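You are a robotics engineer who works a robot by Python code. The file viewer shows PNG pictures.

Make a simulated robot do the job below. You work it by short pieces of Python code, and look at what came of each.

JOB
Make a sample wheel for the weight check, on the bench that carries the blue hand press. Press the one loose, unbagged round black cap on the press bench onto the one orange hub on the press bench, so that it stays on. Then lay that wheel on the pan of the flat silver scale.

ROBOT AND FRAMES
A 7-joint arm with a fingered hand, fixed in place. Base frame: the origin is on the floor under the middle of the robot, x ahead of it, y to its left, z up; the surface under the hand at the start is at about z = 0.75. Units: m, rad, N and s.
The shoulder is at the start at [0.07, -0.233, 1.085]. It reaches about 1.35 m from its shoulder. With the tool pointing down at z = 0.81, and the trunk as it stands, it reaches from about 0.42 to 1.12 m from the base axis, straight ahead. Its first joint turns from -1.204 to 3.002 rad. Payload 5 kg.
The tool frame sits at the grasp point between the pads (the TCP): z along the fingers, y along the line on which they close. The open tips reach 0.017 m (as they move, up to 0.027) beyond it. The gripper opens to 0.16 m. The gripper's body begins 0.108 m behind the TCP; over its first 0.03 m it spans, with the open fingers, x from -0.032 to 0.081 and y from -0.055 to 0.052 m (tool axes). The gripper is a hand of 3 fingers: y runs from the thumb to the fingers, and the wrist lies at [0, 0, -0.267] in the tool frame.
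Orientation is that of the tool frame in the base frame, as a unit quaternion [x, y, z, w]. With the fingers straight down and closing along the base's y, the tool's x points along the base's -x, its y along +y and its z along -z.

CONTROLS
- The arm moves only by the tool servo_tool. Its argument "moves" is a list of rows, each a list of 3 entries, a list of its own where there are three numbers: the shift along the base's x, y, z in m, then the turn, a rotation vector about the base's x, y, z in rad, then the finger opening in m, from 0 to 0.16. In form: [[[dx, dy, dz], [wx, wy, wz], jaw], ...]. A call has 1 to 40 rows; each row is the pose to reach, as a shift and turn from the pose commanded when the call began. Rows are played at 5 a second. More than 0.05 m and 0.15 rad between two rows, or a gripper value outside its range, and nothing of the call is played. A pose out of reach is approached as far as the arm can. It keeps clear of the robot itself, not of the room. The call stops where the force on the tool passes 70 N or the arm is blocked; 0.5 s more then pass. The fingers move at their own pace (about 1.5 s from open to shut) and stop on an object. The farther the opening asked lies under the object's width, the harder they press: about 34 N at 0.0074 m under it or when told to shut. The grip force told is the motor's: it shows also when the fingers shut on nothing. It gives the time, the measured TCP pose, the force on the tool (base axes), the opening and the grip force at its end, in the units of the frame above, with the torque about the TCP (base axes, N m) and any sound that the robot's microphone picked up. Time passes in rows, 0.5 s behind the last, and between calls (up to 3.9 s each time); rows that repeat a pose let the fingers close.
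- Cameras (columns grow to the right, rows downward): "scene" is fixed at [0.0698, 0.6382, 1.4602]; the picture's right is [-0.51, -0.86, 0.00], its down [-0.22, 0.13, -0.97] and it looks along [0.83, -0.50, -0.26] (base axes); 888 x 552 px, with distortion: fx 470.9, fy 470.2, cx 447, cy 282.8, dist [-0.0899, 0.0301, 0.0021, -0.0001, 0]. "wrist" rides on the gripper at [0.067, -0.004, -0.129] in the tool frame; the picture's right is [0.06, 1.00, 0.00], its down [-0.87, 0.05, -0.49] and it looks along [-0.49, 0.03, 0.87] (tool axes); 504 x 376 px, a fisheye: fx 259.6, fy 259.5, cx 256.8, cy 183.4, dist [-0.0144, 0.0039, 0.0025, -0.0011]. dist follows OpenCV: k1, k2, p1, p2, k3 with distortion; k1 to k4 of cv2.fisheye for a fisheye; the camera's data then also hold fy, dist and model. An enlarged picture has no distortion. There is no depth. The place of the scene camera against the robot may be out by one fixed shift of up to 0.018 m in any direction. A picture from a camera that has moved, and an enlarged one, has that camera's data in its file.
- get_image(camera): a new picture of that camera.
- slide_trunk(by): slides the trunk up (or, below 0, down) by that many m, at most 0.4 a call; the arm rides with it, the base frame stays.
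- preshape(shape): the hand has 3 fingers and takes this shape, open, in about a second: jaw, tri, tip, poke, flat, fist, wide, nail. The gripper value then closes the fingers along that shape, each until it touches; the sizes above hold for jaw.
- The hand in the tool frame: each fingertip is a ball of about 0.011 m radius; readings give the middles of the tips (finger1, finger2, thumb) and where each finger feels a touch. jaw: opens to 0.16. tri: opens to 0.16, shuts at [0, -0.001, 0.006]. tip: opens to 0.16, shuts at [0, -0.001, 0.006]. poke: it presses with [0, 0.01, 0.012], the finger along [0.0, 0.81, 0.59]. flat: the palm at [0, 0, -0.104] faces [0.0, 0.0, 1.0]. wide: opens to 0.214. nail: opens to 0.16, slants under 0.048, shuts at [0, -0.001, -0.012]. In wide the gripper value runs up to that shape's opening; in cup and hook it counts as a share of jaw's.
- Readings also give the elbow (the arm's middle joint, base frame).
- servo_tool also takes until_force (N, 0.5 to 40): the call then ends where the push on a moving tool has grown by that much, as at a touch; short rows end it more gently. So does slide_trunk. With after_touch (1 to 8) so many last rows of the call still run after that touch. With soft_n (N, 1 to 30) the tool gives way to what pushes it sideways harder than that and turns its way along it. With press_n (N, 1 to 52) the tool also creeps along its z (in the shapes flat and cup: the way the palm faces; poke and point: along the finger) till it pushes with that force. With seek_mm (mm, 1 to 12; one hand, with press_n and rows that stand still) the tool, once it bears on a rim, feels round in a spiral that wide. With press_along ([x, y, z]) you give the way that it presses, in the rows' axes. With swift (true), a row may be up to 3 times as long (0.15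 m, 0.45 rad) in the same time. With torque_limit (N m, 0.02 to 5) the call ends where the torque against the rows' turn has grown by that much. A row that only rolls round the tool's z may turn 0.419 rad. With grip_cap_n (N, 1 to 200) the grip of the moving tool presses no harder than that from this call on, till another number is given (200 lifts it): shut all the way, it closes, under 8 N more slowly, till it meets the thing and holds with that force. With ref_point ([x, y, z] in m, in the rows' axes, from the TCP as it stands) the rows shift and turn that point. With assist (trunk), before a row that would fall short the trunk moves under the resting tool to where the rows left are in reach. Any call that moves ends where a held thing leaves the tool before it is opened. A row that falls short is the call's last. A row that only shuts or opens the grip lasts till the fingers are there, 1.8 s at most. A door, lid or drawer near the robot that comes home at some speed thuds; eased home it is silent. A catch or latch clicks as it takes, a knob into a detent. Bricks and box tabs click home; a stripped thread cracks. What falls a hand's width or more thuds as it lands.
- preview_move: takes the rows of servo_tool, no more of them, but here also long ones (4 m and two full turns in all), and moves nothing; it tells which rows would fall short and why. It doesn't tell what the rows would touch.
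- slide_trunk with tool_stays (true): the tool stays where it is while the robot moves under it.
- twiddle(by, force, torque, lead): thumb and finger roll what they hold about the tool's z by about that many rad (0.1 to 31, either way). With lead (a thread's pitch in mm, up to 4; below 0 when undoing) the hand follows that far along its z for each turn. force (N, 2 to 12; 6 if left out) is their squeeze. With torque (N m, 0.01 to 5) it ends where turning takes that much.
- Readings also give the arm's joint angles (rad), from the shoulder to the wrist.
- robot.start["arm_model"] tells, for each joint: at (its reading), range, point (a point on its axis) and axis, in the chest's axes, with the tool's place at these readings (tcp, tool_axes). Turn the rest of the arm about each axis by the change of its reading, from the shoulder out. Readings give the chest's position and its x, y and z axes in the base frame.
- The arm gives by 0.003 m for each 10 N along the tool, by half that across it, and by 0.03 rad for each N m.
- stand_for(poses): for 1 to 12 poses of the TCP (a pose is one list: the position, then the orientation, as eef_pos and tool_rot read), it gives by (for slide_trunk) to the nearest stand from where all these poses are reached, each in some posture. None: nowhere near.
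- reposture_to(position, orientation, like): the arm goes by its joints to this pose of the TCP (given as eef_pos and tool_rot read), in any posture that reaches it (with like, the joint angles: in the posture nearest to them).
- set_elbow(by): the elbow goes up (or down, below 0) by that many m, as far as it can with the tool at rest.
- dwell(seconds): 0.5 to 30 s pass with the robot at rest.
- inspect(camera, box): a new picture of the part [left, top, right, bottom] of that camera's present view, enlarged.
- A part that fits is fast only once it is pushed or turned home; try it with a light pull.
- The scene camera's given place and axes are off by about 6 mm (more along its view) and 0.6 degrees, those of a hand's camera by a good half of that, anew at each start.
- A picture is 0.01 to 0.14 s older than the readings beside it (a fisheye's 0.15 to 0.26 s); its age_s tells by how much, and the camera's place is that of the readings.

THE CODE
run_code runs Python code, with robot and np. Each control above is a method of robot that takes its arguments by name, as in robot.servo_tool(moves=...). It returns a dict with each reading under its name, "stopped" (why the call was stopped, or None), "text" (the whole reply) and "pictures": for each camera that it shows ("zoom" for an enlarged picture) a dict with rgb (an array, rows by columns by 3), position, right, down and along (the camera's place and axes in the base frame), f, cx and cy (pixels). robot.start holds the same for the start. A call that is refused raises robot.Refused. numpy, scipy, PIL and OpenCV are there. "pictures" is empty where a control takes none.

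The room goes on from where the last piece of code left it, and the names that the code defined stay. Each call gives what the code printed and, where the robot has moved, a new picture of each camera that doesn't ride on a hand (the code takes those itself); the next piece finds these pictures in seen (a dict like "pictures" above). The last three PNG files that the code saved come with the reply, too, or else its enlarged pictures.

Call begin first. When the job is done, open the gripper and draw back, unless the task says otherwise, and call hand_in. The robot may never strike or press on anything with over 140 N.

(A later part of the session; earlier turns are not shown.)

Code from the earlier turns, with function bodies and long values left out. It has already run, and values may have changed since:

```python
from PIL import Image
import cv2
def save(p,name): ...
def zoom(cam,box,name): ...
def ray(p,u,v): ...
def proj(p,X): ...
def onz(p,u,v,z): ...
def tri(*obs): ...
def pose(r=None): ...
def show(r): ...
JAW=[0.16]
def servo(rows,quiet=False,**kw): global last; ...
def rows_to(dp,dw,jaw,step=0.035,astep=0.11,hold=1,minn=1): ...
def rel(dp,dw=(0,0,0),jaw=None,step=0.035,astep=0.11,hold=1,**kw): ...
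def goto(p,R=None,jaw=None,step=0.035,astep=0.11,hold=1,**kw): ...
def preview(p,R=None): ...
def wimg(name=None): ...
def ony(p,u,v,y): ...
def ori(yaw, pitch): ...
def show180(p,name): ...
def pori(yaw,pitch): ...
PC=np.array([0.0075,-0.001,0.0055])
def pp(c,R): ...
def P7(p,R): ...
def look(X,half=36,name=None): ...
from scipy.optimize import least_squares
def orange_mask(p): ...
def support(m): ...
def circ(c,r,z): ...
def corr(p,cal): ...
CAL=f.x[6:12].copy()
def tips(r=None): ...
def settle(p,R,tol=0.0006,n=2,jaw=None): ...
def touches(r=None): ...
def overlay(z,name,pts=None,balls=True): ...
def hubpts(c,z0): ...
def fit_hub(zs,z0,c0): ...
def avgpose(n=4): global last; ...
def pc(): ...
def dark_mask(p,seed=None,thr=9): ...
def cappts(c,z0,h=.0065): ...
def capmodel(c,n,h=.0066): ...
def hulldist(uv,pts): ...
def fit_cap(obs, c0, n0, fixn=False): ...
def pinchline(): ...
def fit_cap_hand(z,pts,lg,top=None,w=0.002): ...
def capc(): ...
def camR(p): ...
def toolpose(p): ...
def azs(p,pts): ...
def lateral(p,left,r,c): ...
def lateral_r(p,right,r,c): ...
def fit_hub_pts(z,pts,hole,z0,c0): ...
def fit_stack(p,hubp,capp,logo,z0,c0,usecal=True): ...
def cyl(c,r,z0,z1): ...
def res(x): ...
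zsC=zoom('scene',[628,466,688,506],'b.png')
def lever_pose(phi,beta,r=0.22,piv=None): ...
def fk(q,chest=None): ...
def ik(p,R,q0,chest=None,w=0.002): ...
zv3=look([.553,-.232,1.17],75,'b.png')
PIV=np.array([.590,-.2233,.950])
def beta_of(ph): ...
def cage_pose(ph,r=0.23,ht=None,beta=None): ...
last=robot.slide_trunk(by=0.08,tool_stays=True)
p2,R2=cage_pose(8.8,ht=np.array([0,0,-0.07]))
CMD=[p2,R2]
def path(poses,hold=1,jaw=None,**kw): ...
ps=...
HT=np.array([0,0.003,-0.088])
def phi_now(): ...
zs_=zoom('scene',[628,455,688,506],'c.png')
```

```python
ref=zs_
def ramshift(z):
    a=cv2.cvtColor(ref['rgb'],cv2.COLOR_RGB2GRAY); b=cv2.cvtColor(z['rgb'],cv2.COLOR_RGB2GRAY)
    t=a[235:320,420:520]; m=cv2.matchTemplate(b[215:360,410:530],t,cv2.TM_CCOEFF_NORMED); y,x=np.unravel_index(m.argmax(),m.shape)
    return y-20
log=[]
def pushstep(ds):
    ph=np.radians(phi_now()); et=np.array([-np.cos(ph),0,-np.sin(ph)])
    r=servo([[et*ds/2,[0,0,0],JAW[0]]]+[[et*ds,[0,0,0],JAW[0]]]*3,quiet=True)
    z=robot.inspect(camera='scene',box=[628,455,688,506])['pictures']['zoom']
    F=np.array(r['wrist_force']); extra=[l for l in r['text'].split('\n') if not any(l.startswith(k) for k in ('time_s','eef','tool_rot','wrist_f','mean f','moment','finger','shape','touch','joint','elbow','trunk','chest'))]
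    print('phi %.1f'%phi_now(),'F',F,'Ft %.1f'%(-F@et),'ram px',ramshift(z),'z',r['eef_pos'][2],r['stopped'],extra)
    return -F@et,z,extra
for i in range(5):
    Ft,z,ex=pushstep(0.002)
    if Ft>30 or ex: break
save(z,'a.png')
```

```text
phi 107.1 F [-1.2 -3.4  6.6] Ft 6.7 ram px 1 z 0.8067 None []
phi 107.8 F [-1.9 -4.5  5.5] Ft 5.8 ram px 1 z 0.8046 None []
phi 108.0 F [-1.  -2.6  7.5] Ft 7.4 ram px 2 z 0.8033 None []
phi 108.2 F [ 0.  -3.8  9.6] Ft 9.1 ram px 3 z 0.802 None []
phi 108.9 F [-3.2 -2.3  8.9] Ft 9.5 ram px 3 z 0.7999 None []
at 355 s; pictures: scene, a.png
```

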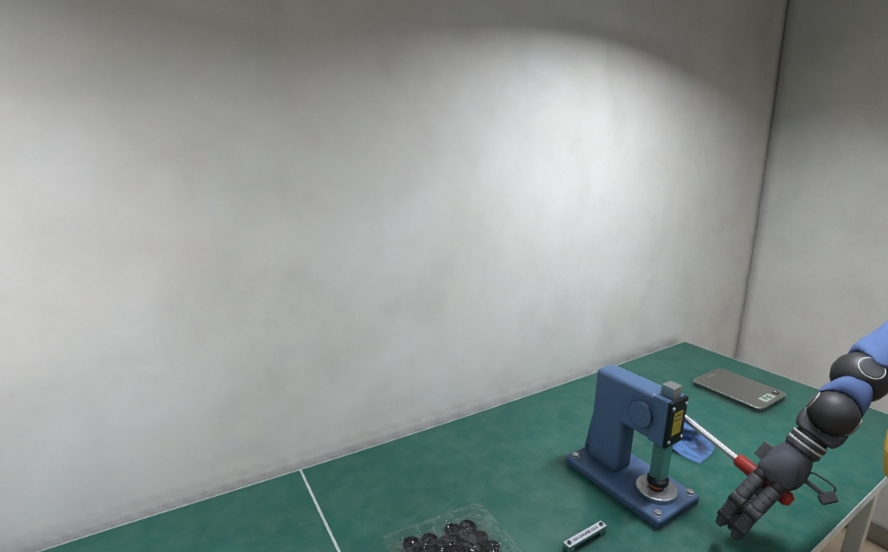

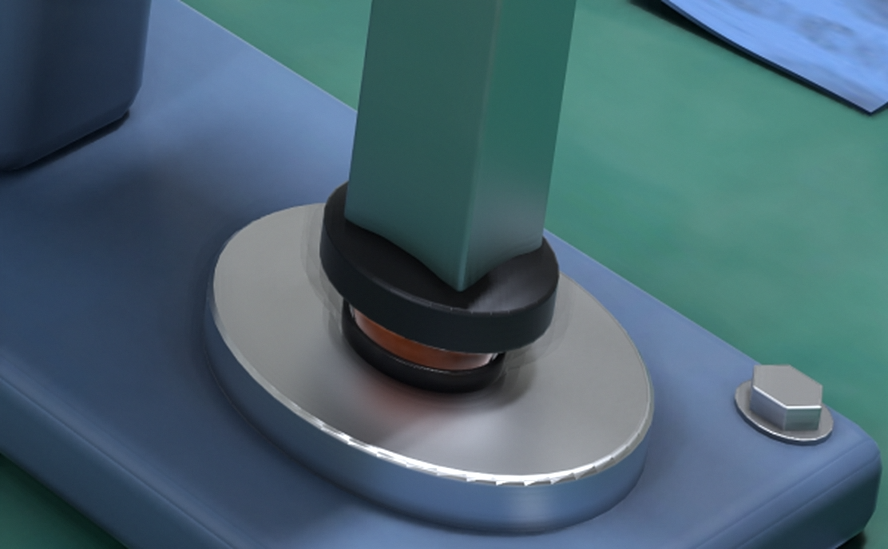

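```python
for i in range(6):
    Ft,z,ex=pushstep(0.002)
    if Ft>25 or ex: break
save(z,'a.png'); print(tips(),last.get('touch'))
zoom('scene',[690,420,850,552],'b.png');
```

```text
phi 109.1 F [-4.2 -3.1  8.8] Ft 9.7 ram px 4 z 0.7992 None []
phi 109.5 F [-3.4 -3.2  9.1] Ft 9.7 ram px 4 z 0.7974 None []
phi 110.5 F [-3.2 -3.1  8.9] Ft 9.5 ram px 6 z 0.7939 None []
phi 110.6 F [-4.  -3.4 10.8] Ft 11.5 ram px 6 z 0.7932 None []
phi 111.0 F [-3.1 -3.3 10.7] Ft 11.1 ram px 7 z 0.7917 None []
phi 111.4 F [-3.6 -3.9 11.4] Ft 11.9 ram px 8 z 0.7903 None []
[[ 0.3836 -0.1724  0.7877]
 [ 0.4118 -0.1718  0.796 ]
 [ 0.4021 -0.1996  0.7789]] [[0.0148, 0.027, -0.1028], [-0.0142, 0.0262, -0.1036], None]
at 362 s; pictures: scene, a.png, b.png
```

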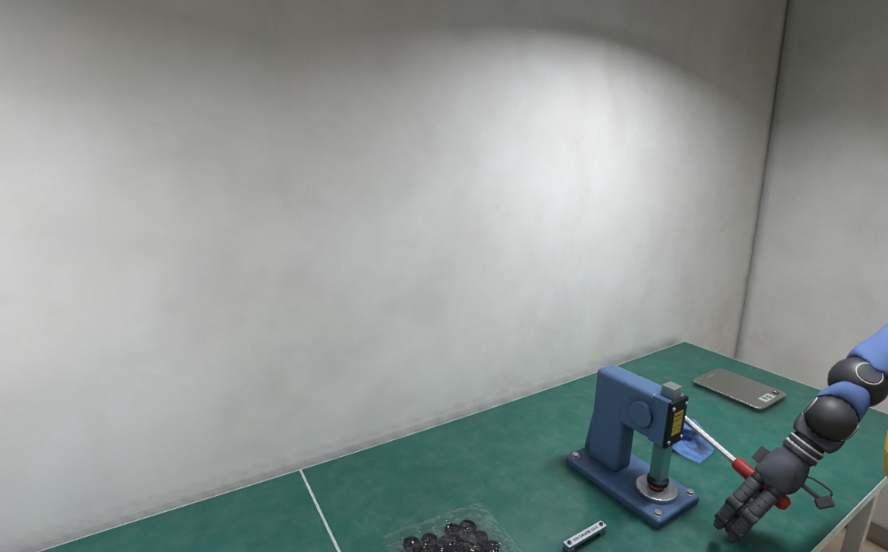

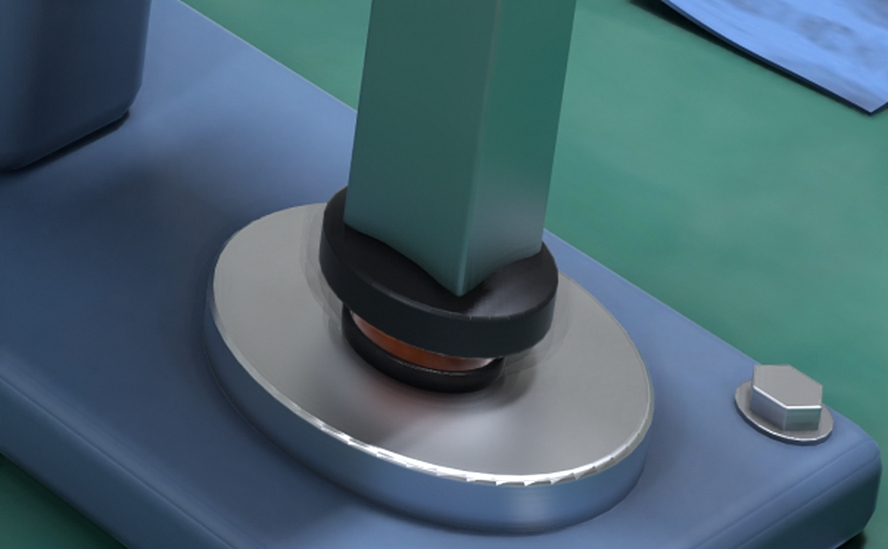

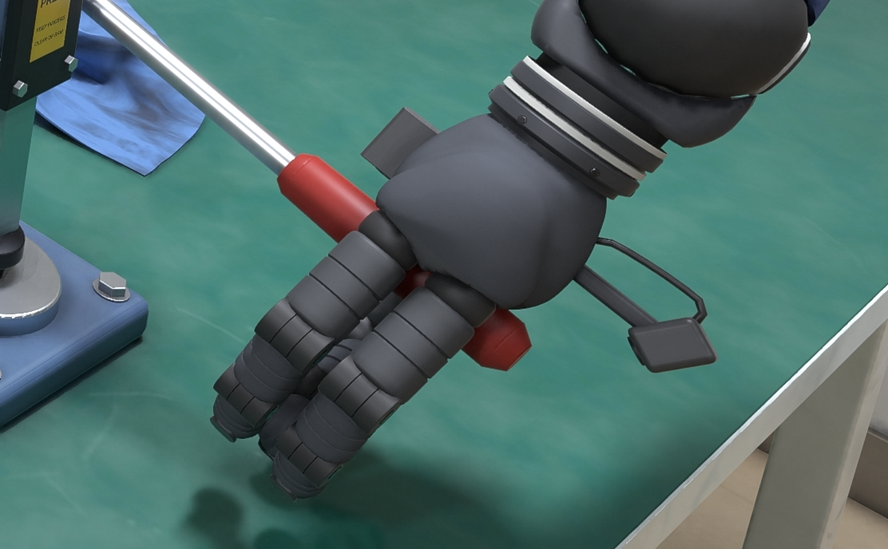

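```python
for i in range(4):
    Ft,z,ex=pushstep(0.002)
    if Ft>25 or ex: break
save(z,'a.png'); print(tips(),last.get('touch'))
```

```text
phi 112.2 F [-4.4 -3.1 11.1] Ft 11.9 ram px 9 z 0.7872 None []
phi 112.3 F [-3.  -4.9 12.3] Ft 12.5 ram px 10 z 0.7868 None []
phi 113.0 F [-4.3 -4.7 10.6] Ft 11.4 ram px 11 z 0.7836 None []
phi 113.7 F [-6.  -5.7 11.1] Ft 12.6 ram px 12 z 0.7817 None []
[[ 0.3872 -0.1703  0.7774]
 [ 0.4155 -0.1698  0.787 ]
 [ 0.4052 -0.1972  0.7702]] [[0.0146, 0.0261, -0.1031], [-0.0144, 0.0271, -0.1032], None]
at 366 s; pictures: scene, a.png
```

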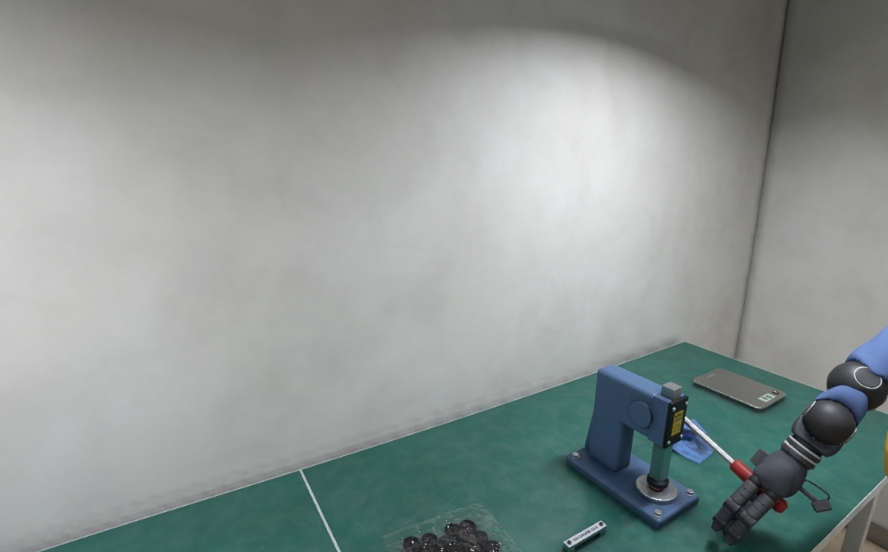

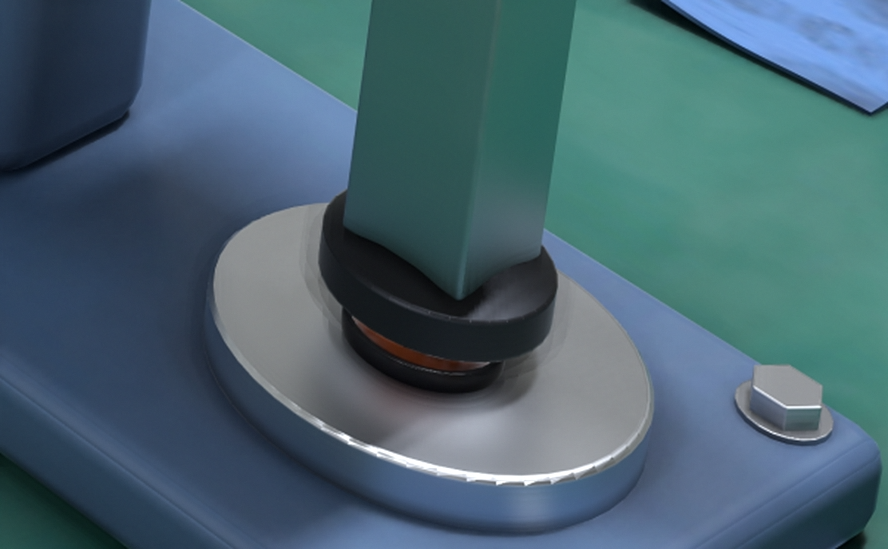

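```python
wL=wimg('a.png'); wL['tcp']=toolpose(wL)
CMD[:]=pose()
ph=np.radians(phi_now()); et=np.array([-np.cos(ph),0,-np.sin(ph)])
rel(-et*0.03,step=0.004,hold=2)
print(phi_now(),last.get('touch'))
z=zoom('scene',[628,455,688,506],'b.png'); print(ramshift(z))
```

```text
pos [ 0.3914 -0.186   0.8063] rot [-0.037  0.959  0.242  0.143] F [0.2, -1.9, 2.3] M [0.1, 0.1, 0.16] gap 0.0085 ff 0.0 stop None t 367.6
107.11844336296734 None
1
at 368 s; pictures: scene, a.png, b.png
```

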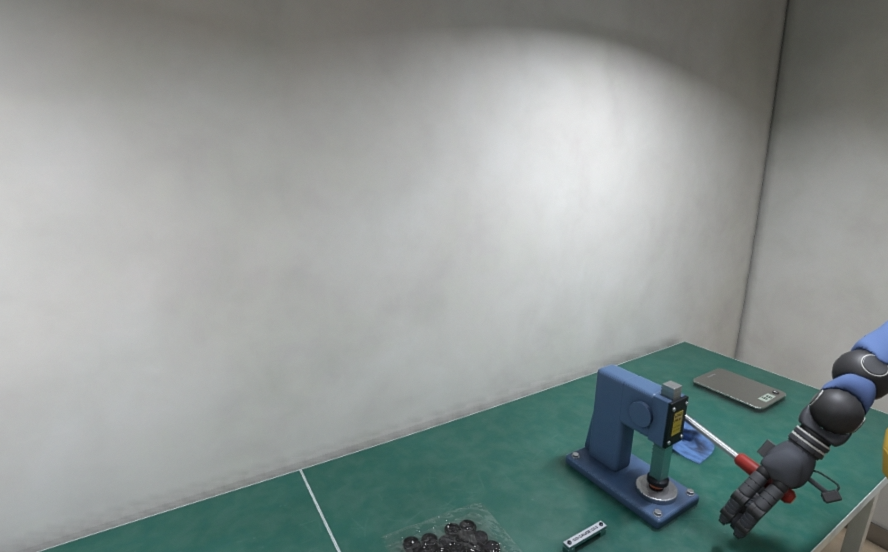

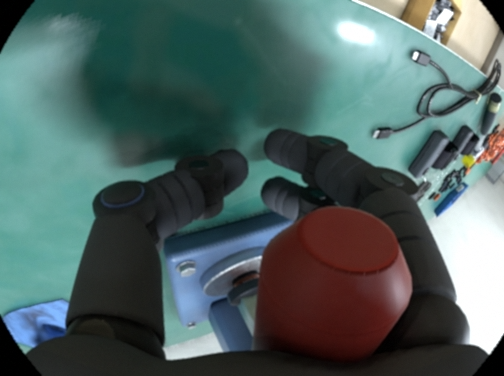

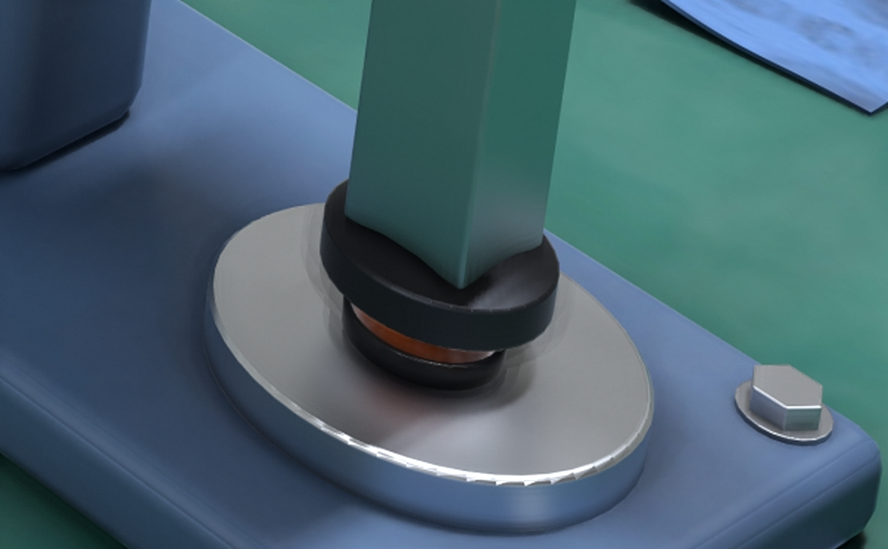

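```python
o,d=ray(corr(wL,CAL),347,238); pt,Rt=wL['tcp']; o=Rt.inv().apply(o-pt); d=Rt.inv().apply(d)
for xx in (0.038,0.042,0.046): 
    X=o+d*(xx-o[0])/d[0]; Xb=pt+Rt.apply(X); print(X,Xb,np.hypot(*(Xb-PIV)[[0,2]]),np.degrees(np.arctan2(-(Xb-PIV)[0],(Xb-PIV)[2])))
```

```text
[ 0.038   0.0132 -0.0927] [ 0.3397 -0.217   0.8534] 0.2682993752389356 111.09402773521404
[ 0.042   0.0106 -0.0973] [ 0.335  -0.2214  0.8549] 0.27216471308073803 110.44753044270385
[ 0.046   0.0081 -0.1019] [ 0.3303 -0.2258  0.8564] 0.27606372937814055 109.81921677060721
at 368 s; pictures: none, as the robot has not moved
```

```python
PIV[1]=-.222; HT=np.array([0,0.0106,-0.096]); print(phi_now())
CMD[:]=pose()
ps=[cage_pose(ph,beta=b) for ph,b in zip(np.linspace(102,98,8),np.linspace(60,38,8))]
path(ps,hold=1,until_force=10)
path([cage_pose(ph,beta=38) for ph in np.arange(99,109.1,1.0)],hold=2,until_force=20)
print(phi_now(),tips(),last['joint angles'])
z=zoom('scene',[628,455,688,506],'a.png'); print(ramshift(z))
zoom('scene',[690,420,870,552],'b.png');
```

```text
104.48847510470566
pos [ 0.3708 -0.1529  0.851 ] rot [-0.03   0.898  0.434  0.064] F [0.1, -0.9, 1.7] M [-0.01, 0.0, 0.01] gap 0.0085 ff 0.0 stop None t 370.4
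   touch: [[0.0145, 0.0256, -0.1023], -, -]
pos [ 0.3934 -0.154   0.8126] rot [-0.072  0.888  0.429  0.149] F [-1.2, -0.9, 5.4] M [-0.29, 0.03, -0.11] gap 0.0075 ff 0.0 stop None t 373.2
   mean force: [-0.85, -1.18, 6.33]
   touch: [[0.0148, 0.0271, -0.1017], [-0.015, 0.0262, -0.1013], -]
108.48736380568799 [[ 0.377  -0.1395  0.8149]
 [ 0.4043 -0.1396  0.8244]
 [ 0.3985 -0.1604  0.7976]] [0.517, 1.183, -1.618, 2.084, -0.075, -0.002, 0.119]
8
at 373 s; pictures: scene, a.png, b.png
```

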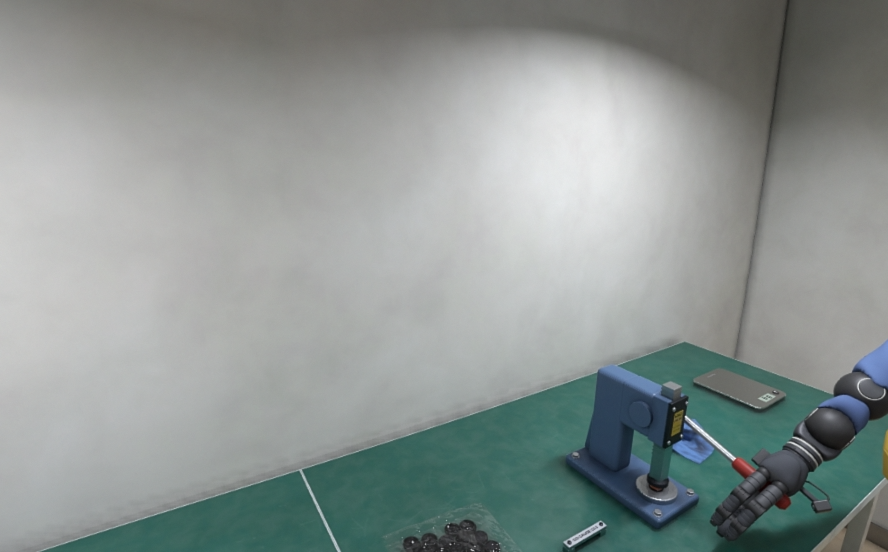

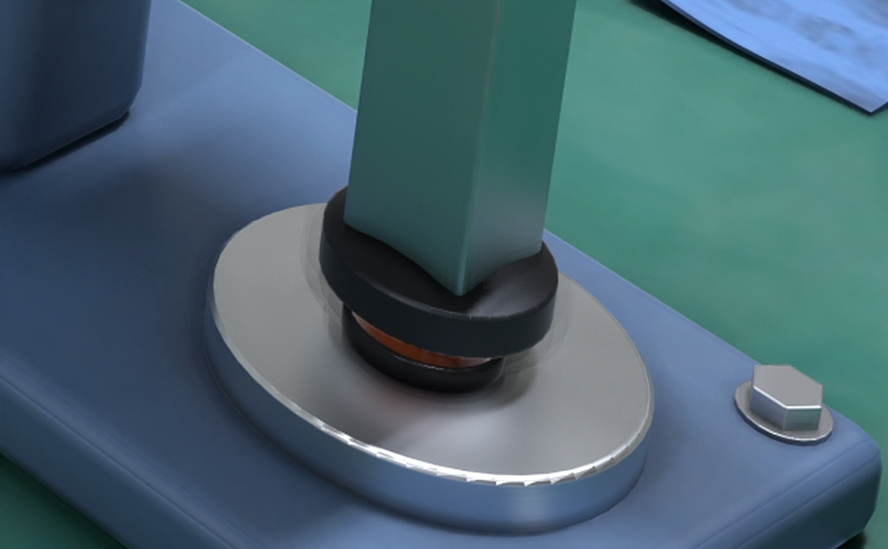

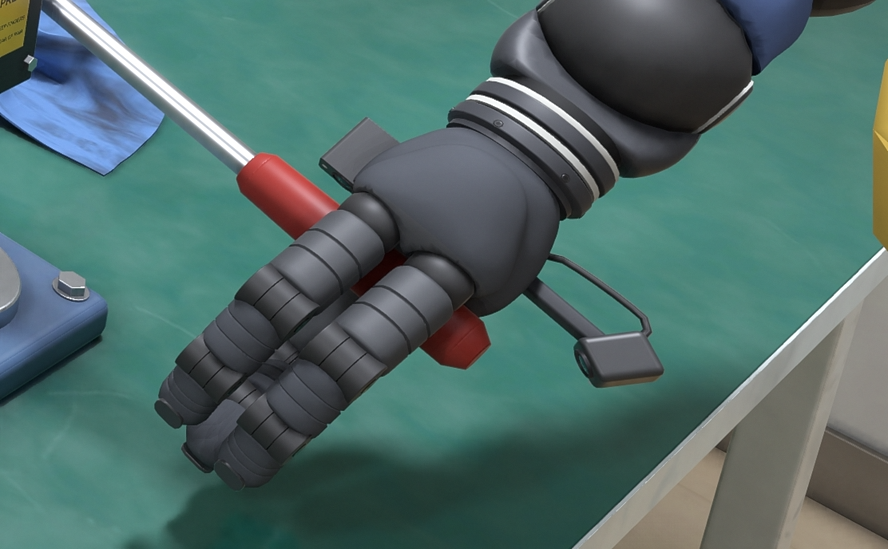

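```python
for i in range(10):
    Ft,z,ex=pushstep(0.002)
    if Ft>22 or ex: break
save(z,'a.png'); print(tips(),last.get('touch'))
```

```text
phi 109.0 F [-2.8 -1.   5.6] Ft 6.2 ram px 9 z 0.8103 None []
phi 109.4 F [-2.  -1.7  7.3] Ft 7.6 ram px 9 z 0.8088 None []
phi 109.8 F [-2.1 -1.8  7.6] Ft 7.9 ram px 10 z 0.8066 None []
phi 110.2 F [-2.2 -3.1  8.7] Ft 8.9 ram px 11 z 0.8056 None []
phi 111.0 F [-3.  -2.3 10.4] Ft 10.8 ram px 11 z 0.8025 None []
phi 110.7 F [-3.6 -0.8 10.8] Ft 11.4 ram px 12 z 0.803 None []
phi 111.1 F [-3.8 -2.9 14.1] Ft 14.5 ram px 12 z 0.8019 None []
phi 111.0 F [-6.2 -6.5 21.1] Ft 21.9 ram px 12 z 0.8013 None []
phi 111.4 F [-7.2 -5.8 25.2] Ft 26.1 ram px 12 z 0.7994 None []
[[ 0.3818 -0.1398  0.8017]
 [ 0.4095 -0.14    0.8114]
 [ 0.4028 -0.1609  0.7846]] [[0.0152, 0.0268, -0.1025], [-0.0141, 0.0266, -0.1039], None]
at 382 s; pictures: scene, a.png
```

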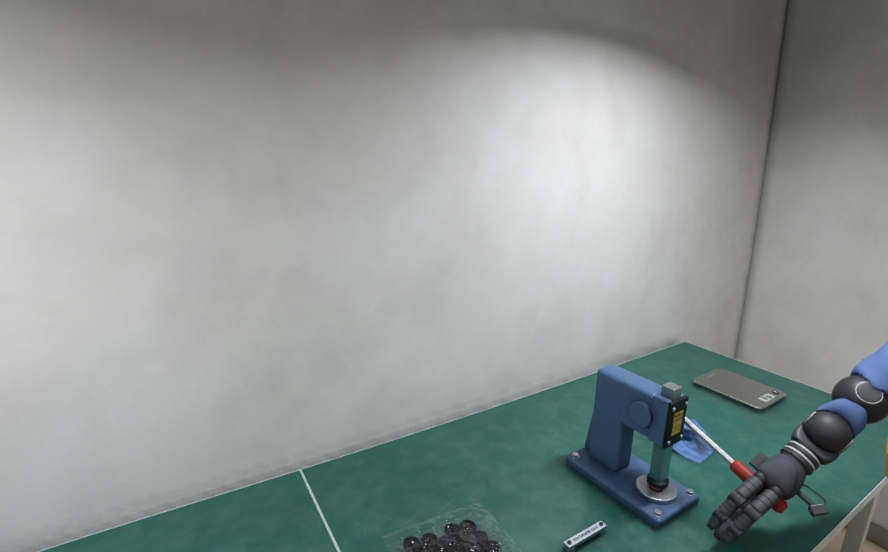

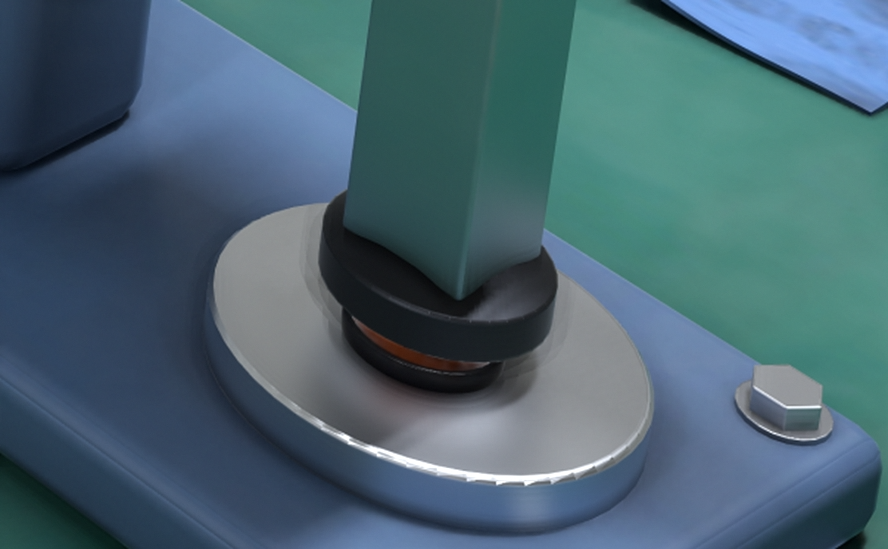

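```python
last=robot.dwell(seconds=2); show(last); print([l for l in last['text'].split('\n') if not any(l.startswith(k) for k in ('time_s','eef','tool_rot','wrist_f','moment','finger','shape','touch','joint','elbow','trunk','chest'))])
ph=np.radians(phi_now()); et=np.array([-np.cos(ph),0,-np.sin(ph)])
rel(-et*0.014,step=0.004,hold=1)
CMD[:]=pose()
path([cage_pose(ph,beta=38) for ph in np.arange(108,54,-3)],hold=2)
zsD=zoom('scene',[628,466,688,506],'b.png')
Image.fromarray(np.hstack([zsC['rgb'][110:400,280:560],zsD['rgb'][110:400,280:560]])).resize((1680,870),Image.LANCZOS).save('a.png')
```

```text
pos [ 0.3978 -0.154   0.7993] rot [-0.07   0.894  0.415  0.154] F [-7.9, -5.0, 24.5] M [-1.21, 0.05, -0.33] gap 0.0078 ff 0.0 stop None t 383.8
['mean force: [-8.22, -5.07, 24.7]']
pos [ 0.3954 -0.1529  0.807 ] rot [-0.072  0.889  0.426  0.152] F [-3.0, -1.8, 7.7] M [-0.29, 0.08, -0.09] gap 0.0083 ff 0.1 stop None t 385.1
pos [ 0.3596 -0.1524  1.0182] rot [ 0.126  0.86   0.423 -0.256] F [0.9, 0.7, 1.2] M [-0.13, -0.03, 0.02] gap 0.0076 ff 0.1 stop None t 389.4
   mean force: [0.56, -0.05, 1.38]
   touch: [[0.0156, 0.0258, -0.1007], [-0.0152, 0.0259, -0.1012], -]
at 389 s; pictures: scene, b.png, a.png
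```

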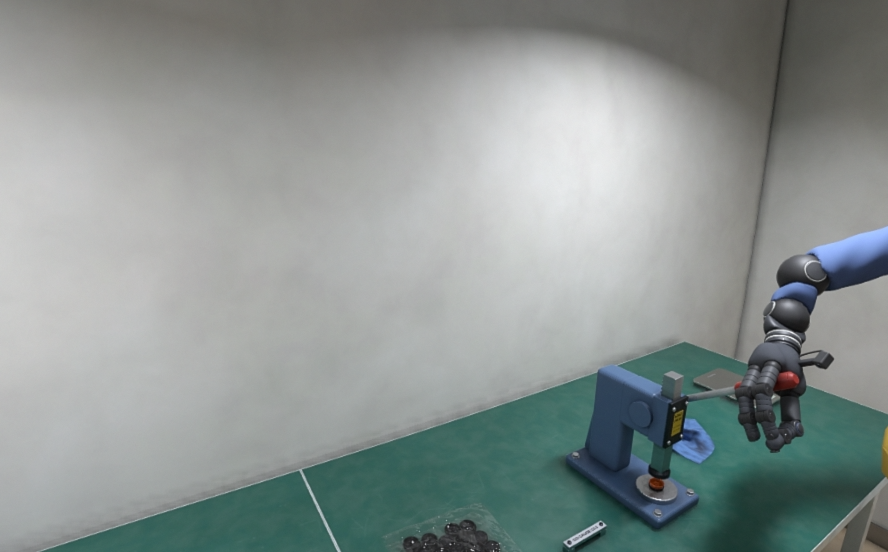

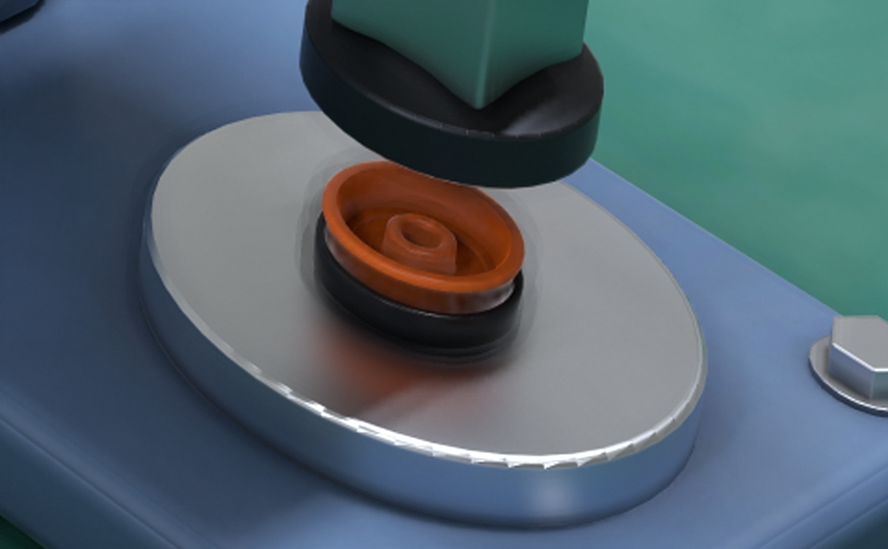

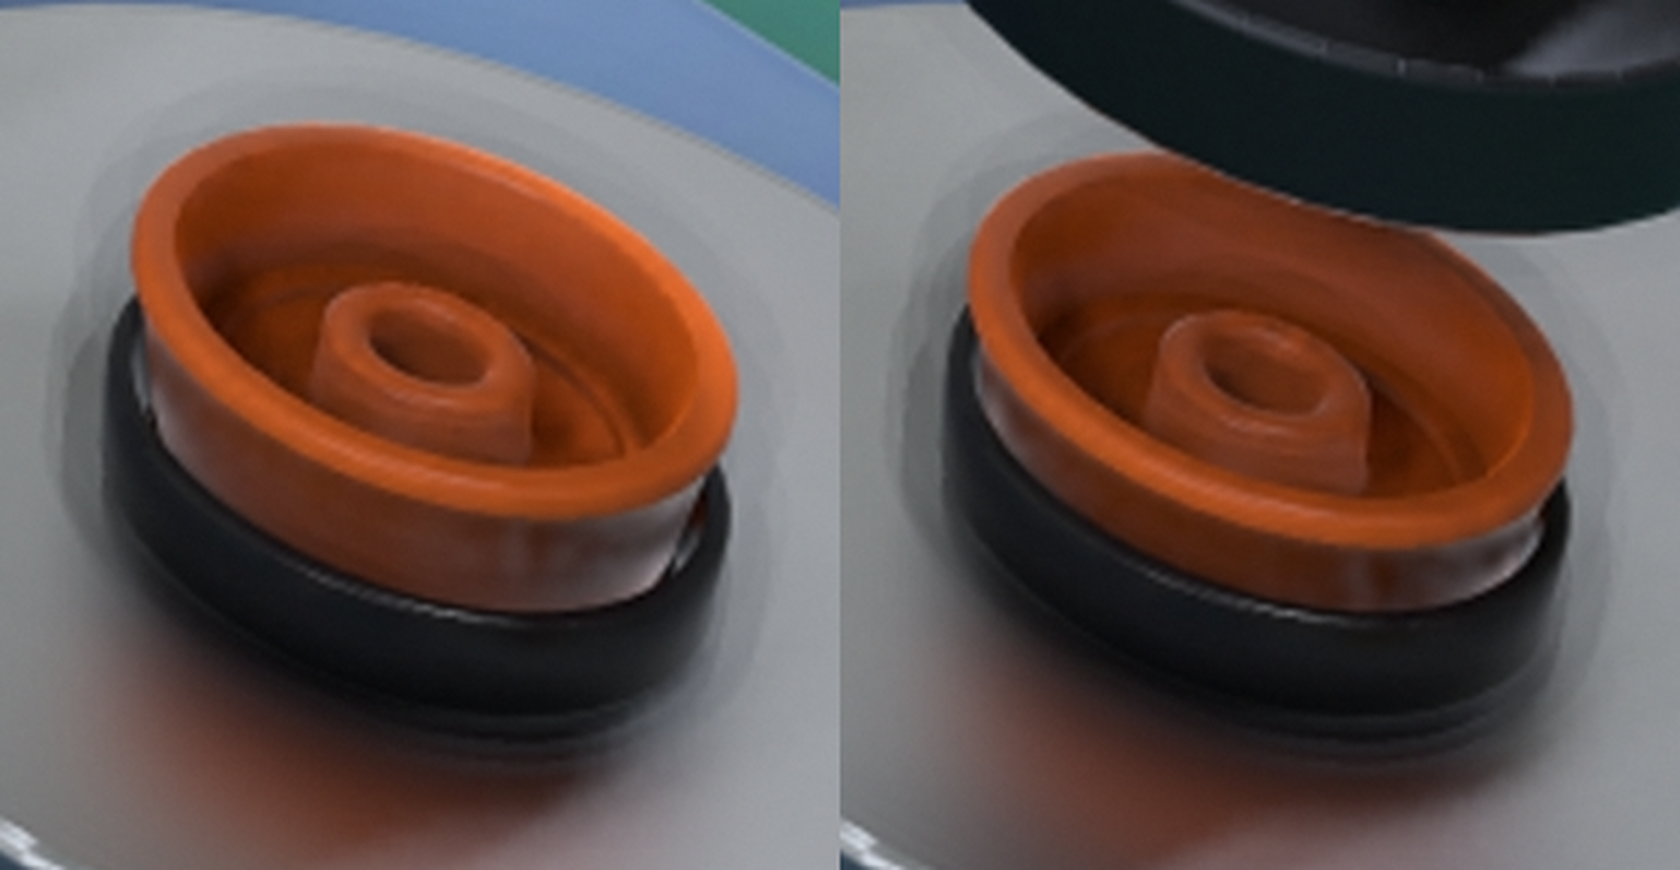

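```python
print(proj(zsD,[[.549,-.169,.80],[.549,-.169,.801]]),proj(ref,[[.549,-.169,.80],[.549,-.169,.801]]))
phs=np.arange(54,5,-3.)
path([cage_pose(ph,beta=float(np.interp(ph,[10,50],[25,38]))) for ph in phs],hold=2,until_force=8)
p2,R2=cage_pose(8.8,beta=25,ht=np.array([0,0,-0.07]))
path([(CMD[0]+(p2-CMD[0])*s,R2) for s in (.33,.66,1)],hold=1)
rel([0,0,0],jaw=0.09,hold=3,grip_cap_n=200); print(last.get('touch'))
wimg('a.png')
rel(-R2.apply([0,0,0.17]),step=0.02,hold=1)
zoom('scene',[600,250,830,530],'b.png');
```

```text
[[432.2522 212.5813]
 [432.9831 207.4151]] [[435.9866 282.3451]
 [436.566  278.2504]]
pos [ 0.5155 -0.1383  1.1741] rot [ 0.36   0.625  0.401 -0.565] F [-0.3, 0.4, 0.7] M [0.0, 0.0, -0.04] gap 0.0079 ff 0.1 stop None t 399.1
   mean force: [-0.22, 0.0, -0.12]
pos [ 0.5248 -0.1586  1.1704] rot [ 0.351  0.638  0.411 -0.549] F [-0.1, -0.6, -0.3] M [0.0, 0.01, -0.01] gap 0.008 ff 0.1 stop None t 400.2
pos [ 0.5249 -0.1586  1.1707] rot [ 0.35   0.639  0.41  -0.549] F [0.2, -0.1, 1.0] M [0.04, 0.0, -0.01] gap 0.0894 ff 0.2 stop None t 402.0
None
pos [ 0.5954 -0.3133  1.1831] rot [ 0.35   0.639  0.41  -0.549] F [-0.2, 0.2, 0.6] M [0.02, -0.02, -0.01] gap 0.0895 ff 0.0 stop None t 404.9
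at 405 s; pictures: scene, a.png, b.png
```

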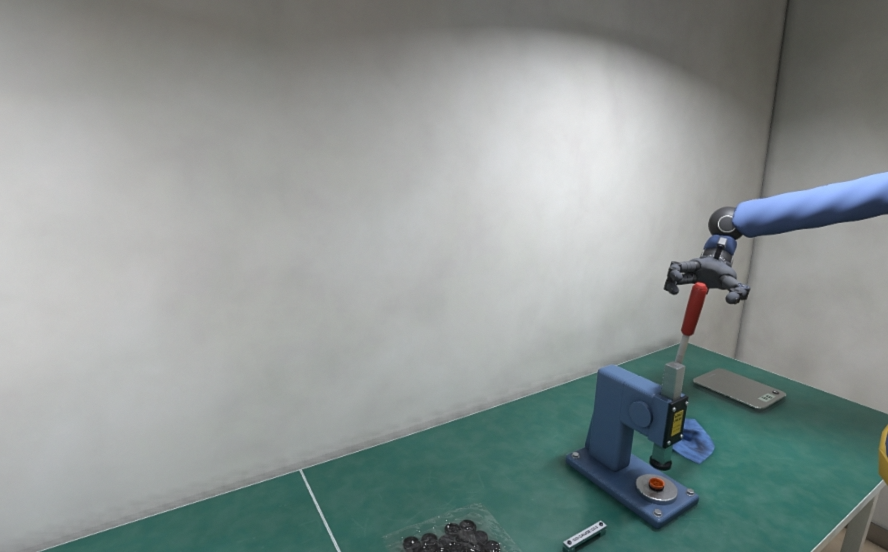

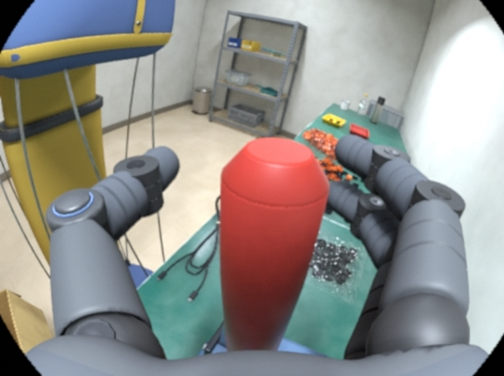

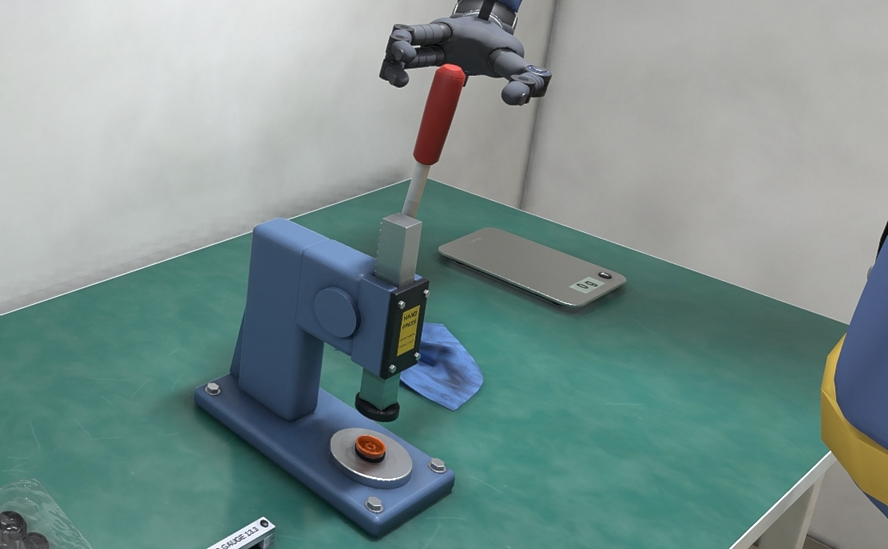

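```python
goto([0.55,-0.42,1.05],lever_pose(50,35)[1],hold=0,quiet=True)
goto([0.46,-0.36,0.88],ori(40,35),hold=0)
print(last['joint angles'],last['elbow'])
Rm=ori(15,58)
preview([0.45,-0.195,0.805],Rm)
```

```text
pos [ 0.4577 -0.363   0.8807] rot [-0.325  0.895  0.103  0.286] F [-0.6, 0.5, -0.9] M [0.0, -0.01, -0.04] gap 0.0898 ff 0.1 stop None t 411.3
[1.133, 1.456, -2.152, 2.243, -0.03, -0.389, -0.513] [0.149, -0.7879, 1.4538]
every row is in reach
fingertips at the last pose, as now bent (base frame): [[0.435, -0.142, 0.789], [0.45, -0.138, 0.814], [0.47, -0.248, 0.803]]
at 411 s; pictures: scene
```

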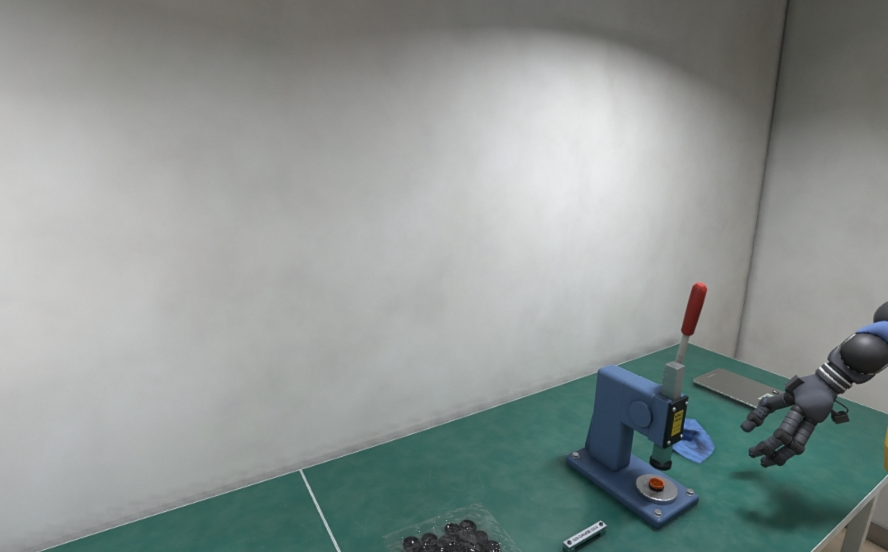

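```python
goto([0.45,-0.195,0.825],Rm,hold=0,quiet=True)
Rm2=ori(15,69)
goto([0.50,-0.183,0.818],Rm2,step=0.01,astep=0.04,hold=3,until_force=4)
print(last['joint angles'],last['elbow'],tips())
zE=look([.549,-.169,.793],30); zE['tcp']=toolpose(zE); print(zE['position'],zE['f'])
Image.fromarray(zE['rgb']).resize((1008,1008),Image.LANCZOS).save('a.png')
```

```text
pos [ 0.5003 -0.1821  0.8171] rot [-0.109  0.817  0.072  0.561] F [-0.6, -0.1, -0.2] M [0.01, 0.0, 0.01] gap 0.0899 ff 0.1 stop None t 416.2
[0.386, 0.876, -1.864, 2.004, 1.243, -0.419, -1.023] [0.2052, -0.6414, 1.1471] [[ 0.4863 -0.1282  0.8009]
 [ 0.4963 -0.1266  0.8288]
 [ 0.5197 -0.2358  0.8148]]
[ 0.3619 -0.2244  0.801 ] 1880.1
at 416 s; pictures: scene, a.png
```

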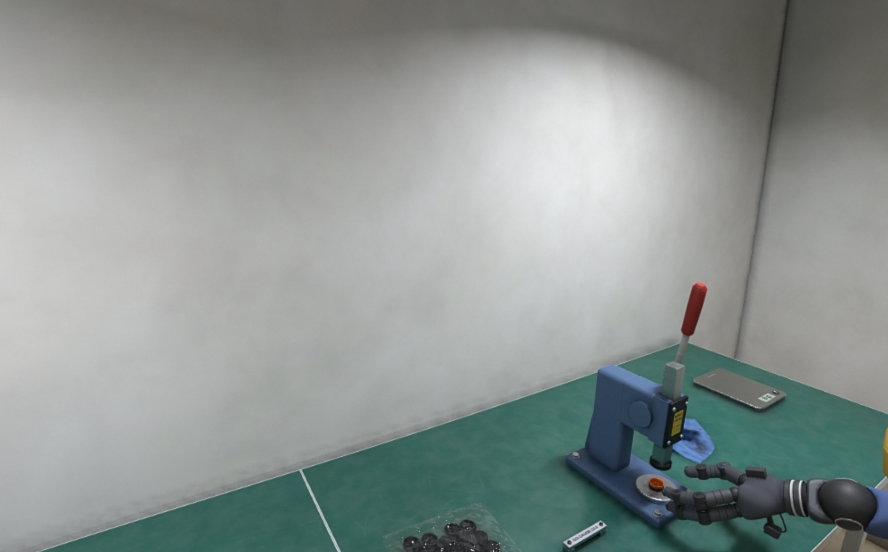

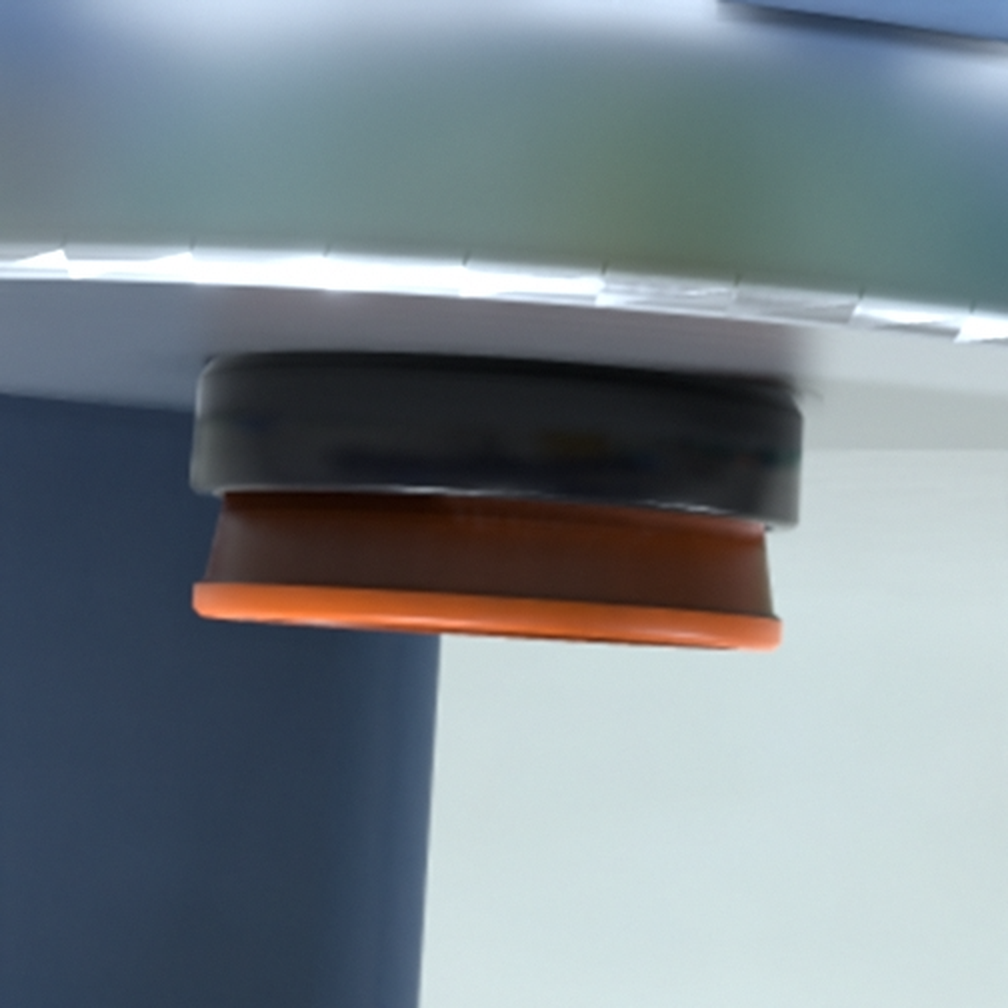

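```python
q=corr(zE,CAL); Wc=np.array([.549,-.169])
def zat(q,u,v,off=0.0):
    o,d=ray(q,u/2,v/2); D=np.linalg.norm(Wc-o[:2])-off; return o+d*D/np.linalg.norm(d[:2])
print('L',zat(q,200,619)[2]-zat(q,208,362)[2],'R',zat(q,772,650)[2]-zat(q,790,392)[2],'front',zat(q,488,632,.014)[2]-zat(q,500,355,.0145)[2])
print('dia cap',np.linalg.norm(zat(q,192,470)-zat(q,800,500)),'hub',np.linalg.norm(zat(q,193,600)-zat(q,781,632)))
print('exposed',zat(q,200,619)[2]-zat(q,200,493)[2],zat(q,772,650)[2]-zat(q,790,528)[2])
for uv in [(360,322),(195,348),(310,396),(190,203),(100,458),(130,382)]: print(uv,onz(corr(zv3,CAL),*uv,.755))
```

```text
L 0.012552718776777771 R 0.012648341451527823 front 0.012538354211872438
dia cap 0.03024128918717618 hub 0.02940907706983453
exposed 0.006171244760721173 0.006045944969409911
(360, 322) [0.83   0.9451 0.755 ]
(195, 348) [0.5257 0.6581 0.755 ]
(310, 396) [0.7112 0.5649 0.755 ]
(190, 203) [0.4305 1.5993 0.755 ]
(100, 458) [0.4453 0.2858 0.755 ]
(130, 382) [0.4471 0.4949 0.755 ]
at 416 s; pictures: none, as the robot has not moved
```

```python
rel([-0.04,-0.01,0.005],quiet=True,hold=0)
Rp=pori(10,45); hd=np.array([np.cos(np.radians(10)),np.sin(np.radians(10)),0]); lat=np.array([-hd[1],hd[0],0])
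Wp=np.array([.549,-.169,.8015])
goto(pp(Wp-hd*0.08+[0,0,.008],Rp),Rp,jaw=0.042,hold=2)
print(last['joint angles'],last['elbow'])
preview(pp(Wp+lat*0.028,Rp),Rp)
goto(pp(Wp-hd*0.02+[0,0,.005],Rp),Rp,step=0.006,hold=2,until_force=4)
z=look([.549,-.169,.795],60,'a.png'); z['tcp']=toolpose(z)
zoom('scene',[620,400,780,530],'b.png');
```

```text
pos [ 0.4714 -0.1841  0.8185] rot [0.061 0.922 0.092 0.372] F [-0.5, -0.2, -0.7] M [-0.01, -0.02, -0.01] gap 0.0417 ff 0.1 stop None t 418.7
[0.356, 0.932, -1.686, 2.211, 0.981, -0.929, -0.686] [0.1931, -0.6621, 1.1652]
every row is in reach
fingertips at the last pose, as now bent (base frame): [[0.541, -0.108, 0.803], [0.562, -0.114, 0.824], [0.548, -0.173, 0.8]]
pos [ 0.5326 -0.1726  0.8162] rot [0.06  0.922 0.092 0.371] F [0.3, 0.4, 0.5] M [-0.01, -0.05, 0.01] gap 0.0417 ff 0.1 stop None t 421.6
at 422 s; pictures: scene, a.png, b.png
```

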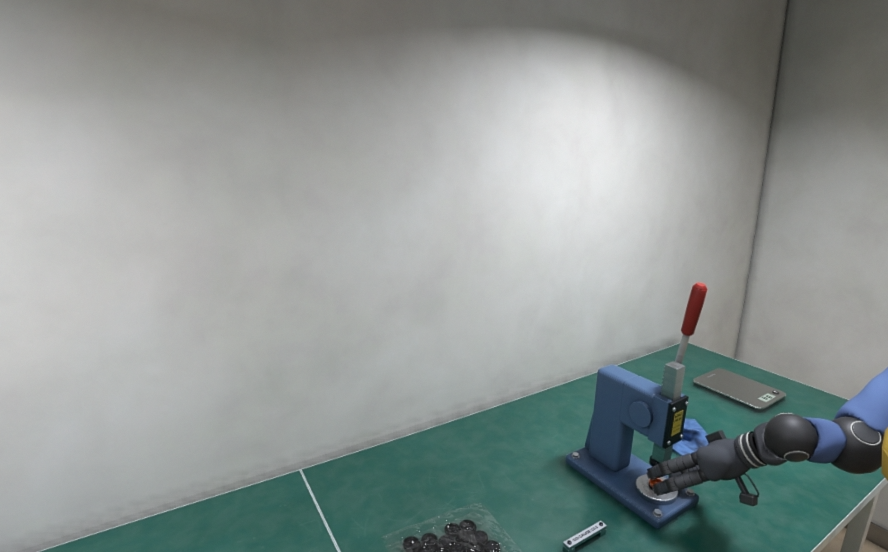

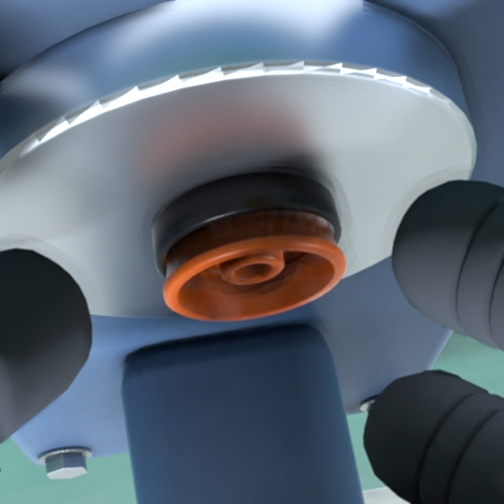

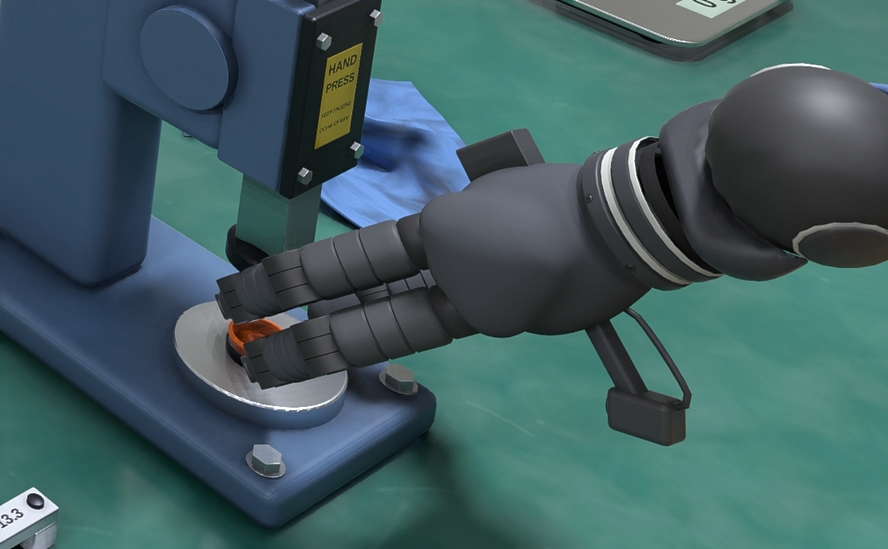

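```python
def wheelpts(c,z0): return np.vstack([circ(c,.0147,z0+.0111),circ(c,.0143,z0+.0126),circ(c,.0151,z0+.0008),circ(c,.0151,z0+.0065)])
def fit_wheel(z,pts,z0,c0):
    q=corr(z,CAL)
    f=least_squares(lambda x: np.r_[hulldist(proj(q,wheelpts(x,x[2])),pts),(x[2]-z0)/0.0005],np.r_[c0[:2],z0],x_scale=.001); return f.x,np.sqrt((f.fun**2).mean())
x,e=fit_wheel(z,[(163,293),(346,260),(220,321),(300,304),(153,235),(270,171),(200,187),(335,205)],.786,Wp); print(x,e)
pcz=z['tcp'][0]+z['tcp'][1].apply(PC); print(pcz)
d=np.array([.549,-.169,0])*0.5+x*0.5-pcz; d[2]=0; print(d)
rel(d+[0,0,-0.001],step=0.005,hold=1,until_force=4)
rel([0,0,0],jaw=0.032,hold=2,quiet=True)
rel([0,0,-0.008],step=0.001,hold=0,until_force=2.2); print(tips(),touches())
servo([[[0,0,0.0002],[0,0,0],g] for g in (0.029,0.026,0.023,0.02,0.017,0.017)],grip_cap_n=2.5)
print(last['fingertips'],last.get('touch'))
z=look([.549,-.169,.795],60,'a.png')
```

```text
[ 0.5493 -0.1685  0.7859] 1.0520930148874899
[ 0.5313 -0.173   0.8066]
[0.0179 0.0042 0.    ]
pos [ 0.5505 -0.1683  0.8156] rot [0.06  0.922 0.092 0.371] F [0.0, -0.1, -0.5] M [0.01, 0.0, 0.01] gap 0.0417 ff 0.1 stop None t 423.1
pos [ 0.5507 -0.1676  0.8095] rot [0.06  0.922 0.092 0.372] F [0.6, 0.0, 0.7] M [-0.06, -0.02, 0.01] gap 0.0335 ff 0.0 stop stopped in row 7: the force on the tool changed by as much as was asked; the commanded pose now lies on the row's line, as far along as the tool got t 425.9
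[[ 0.5451 -0.1378  0.8009]
 [ 0.5664 -0.1432  0.8212]
 [ 0.553  -0.1953  0.8   ]] [None, None, array([ 0.5567, -0.1939,  0.7857])]
pos [ 0.5507 -0.168   0.8094] rot [0.061 0.922 0.092 0.372] F [0.4, -0.3, 1.2] M [0.02, -0.03, 0.02] gap 0.023 ff 2.6 stop None t 427.9
[[0.0146, 0.0229, 0.0072], [-0.015, 0.0207, 0.0057], [-0.0001, -0.0222, 0.0051]] [[0.0141, 0.0142, 0.0082], None, [0.0062, -0.014, 0.0072]]
at 428 s; pictures: scene, a.png
```

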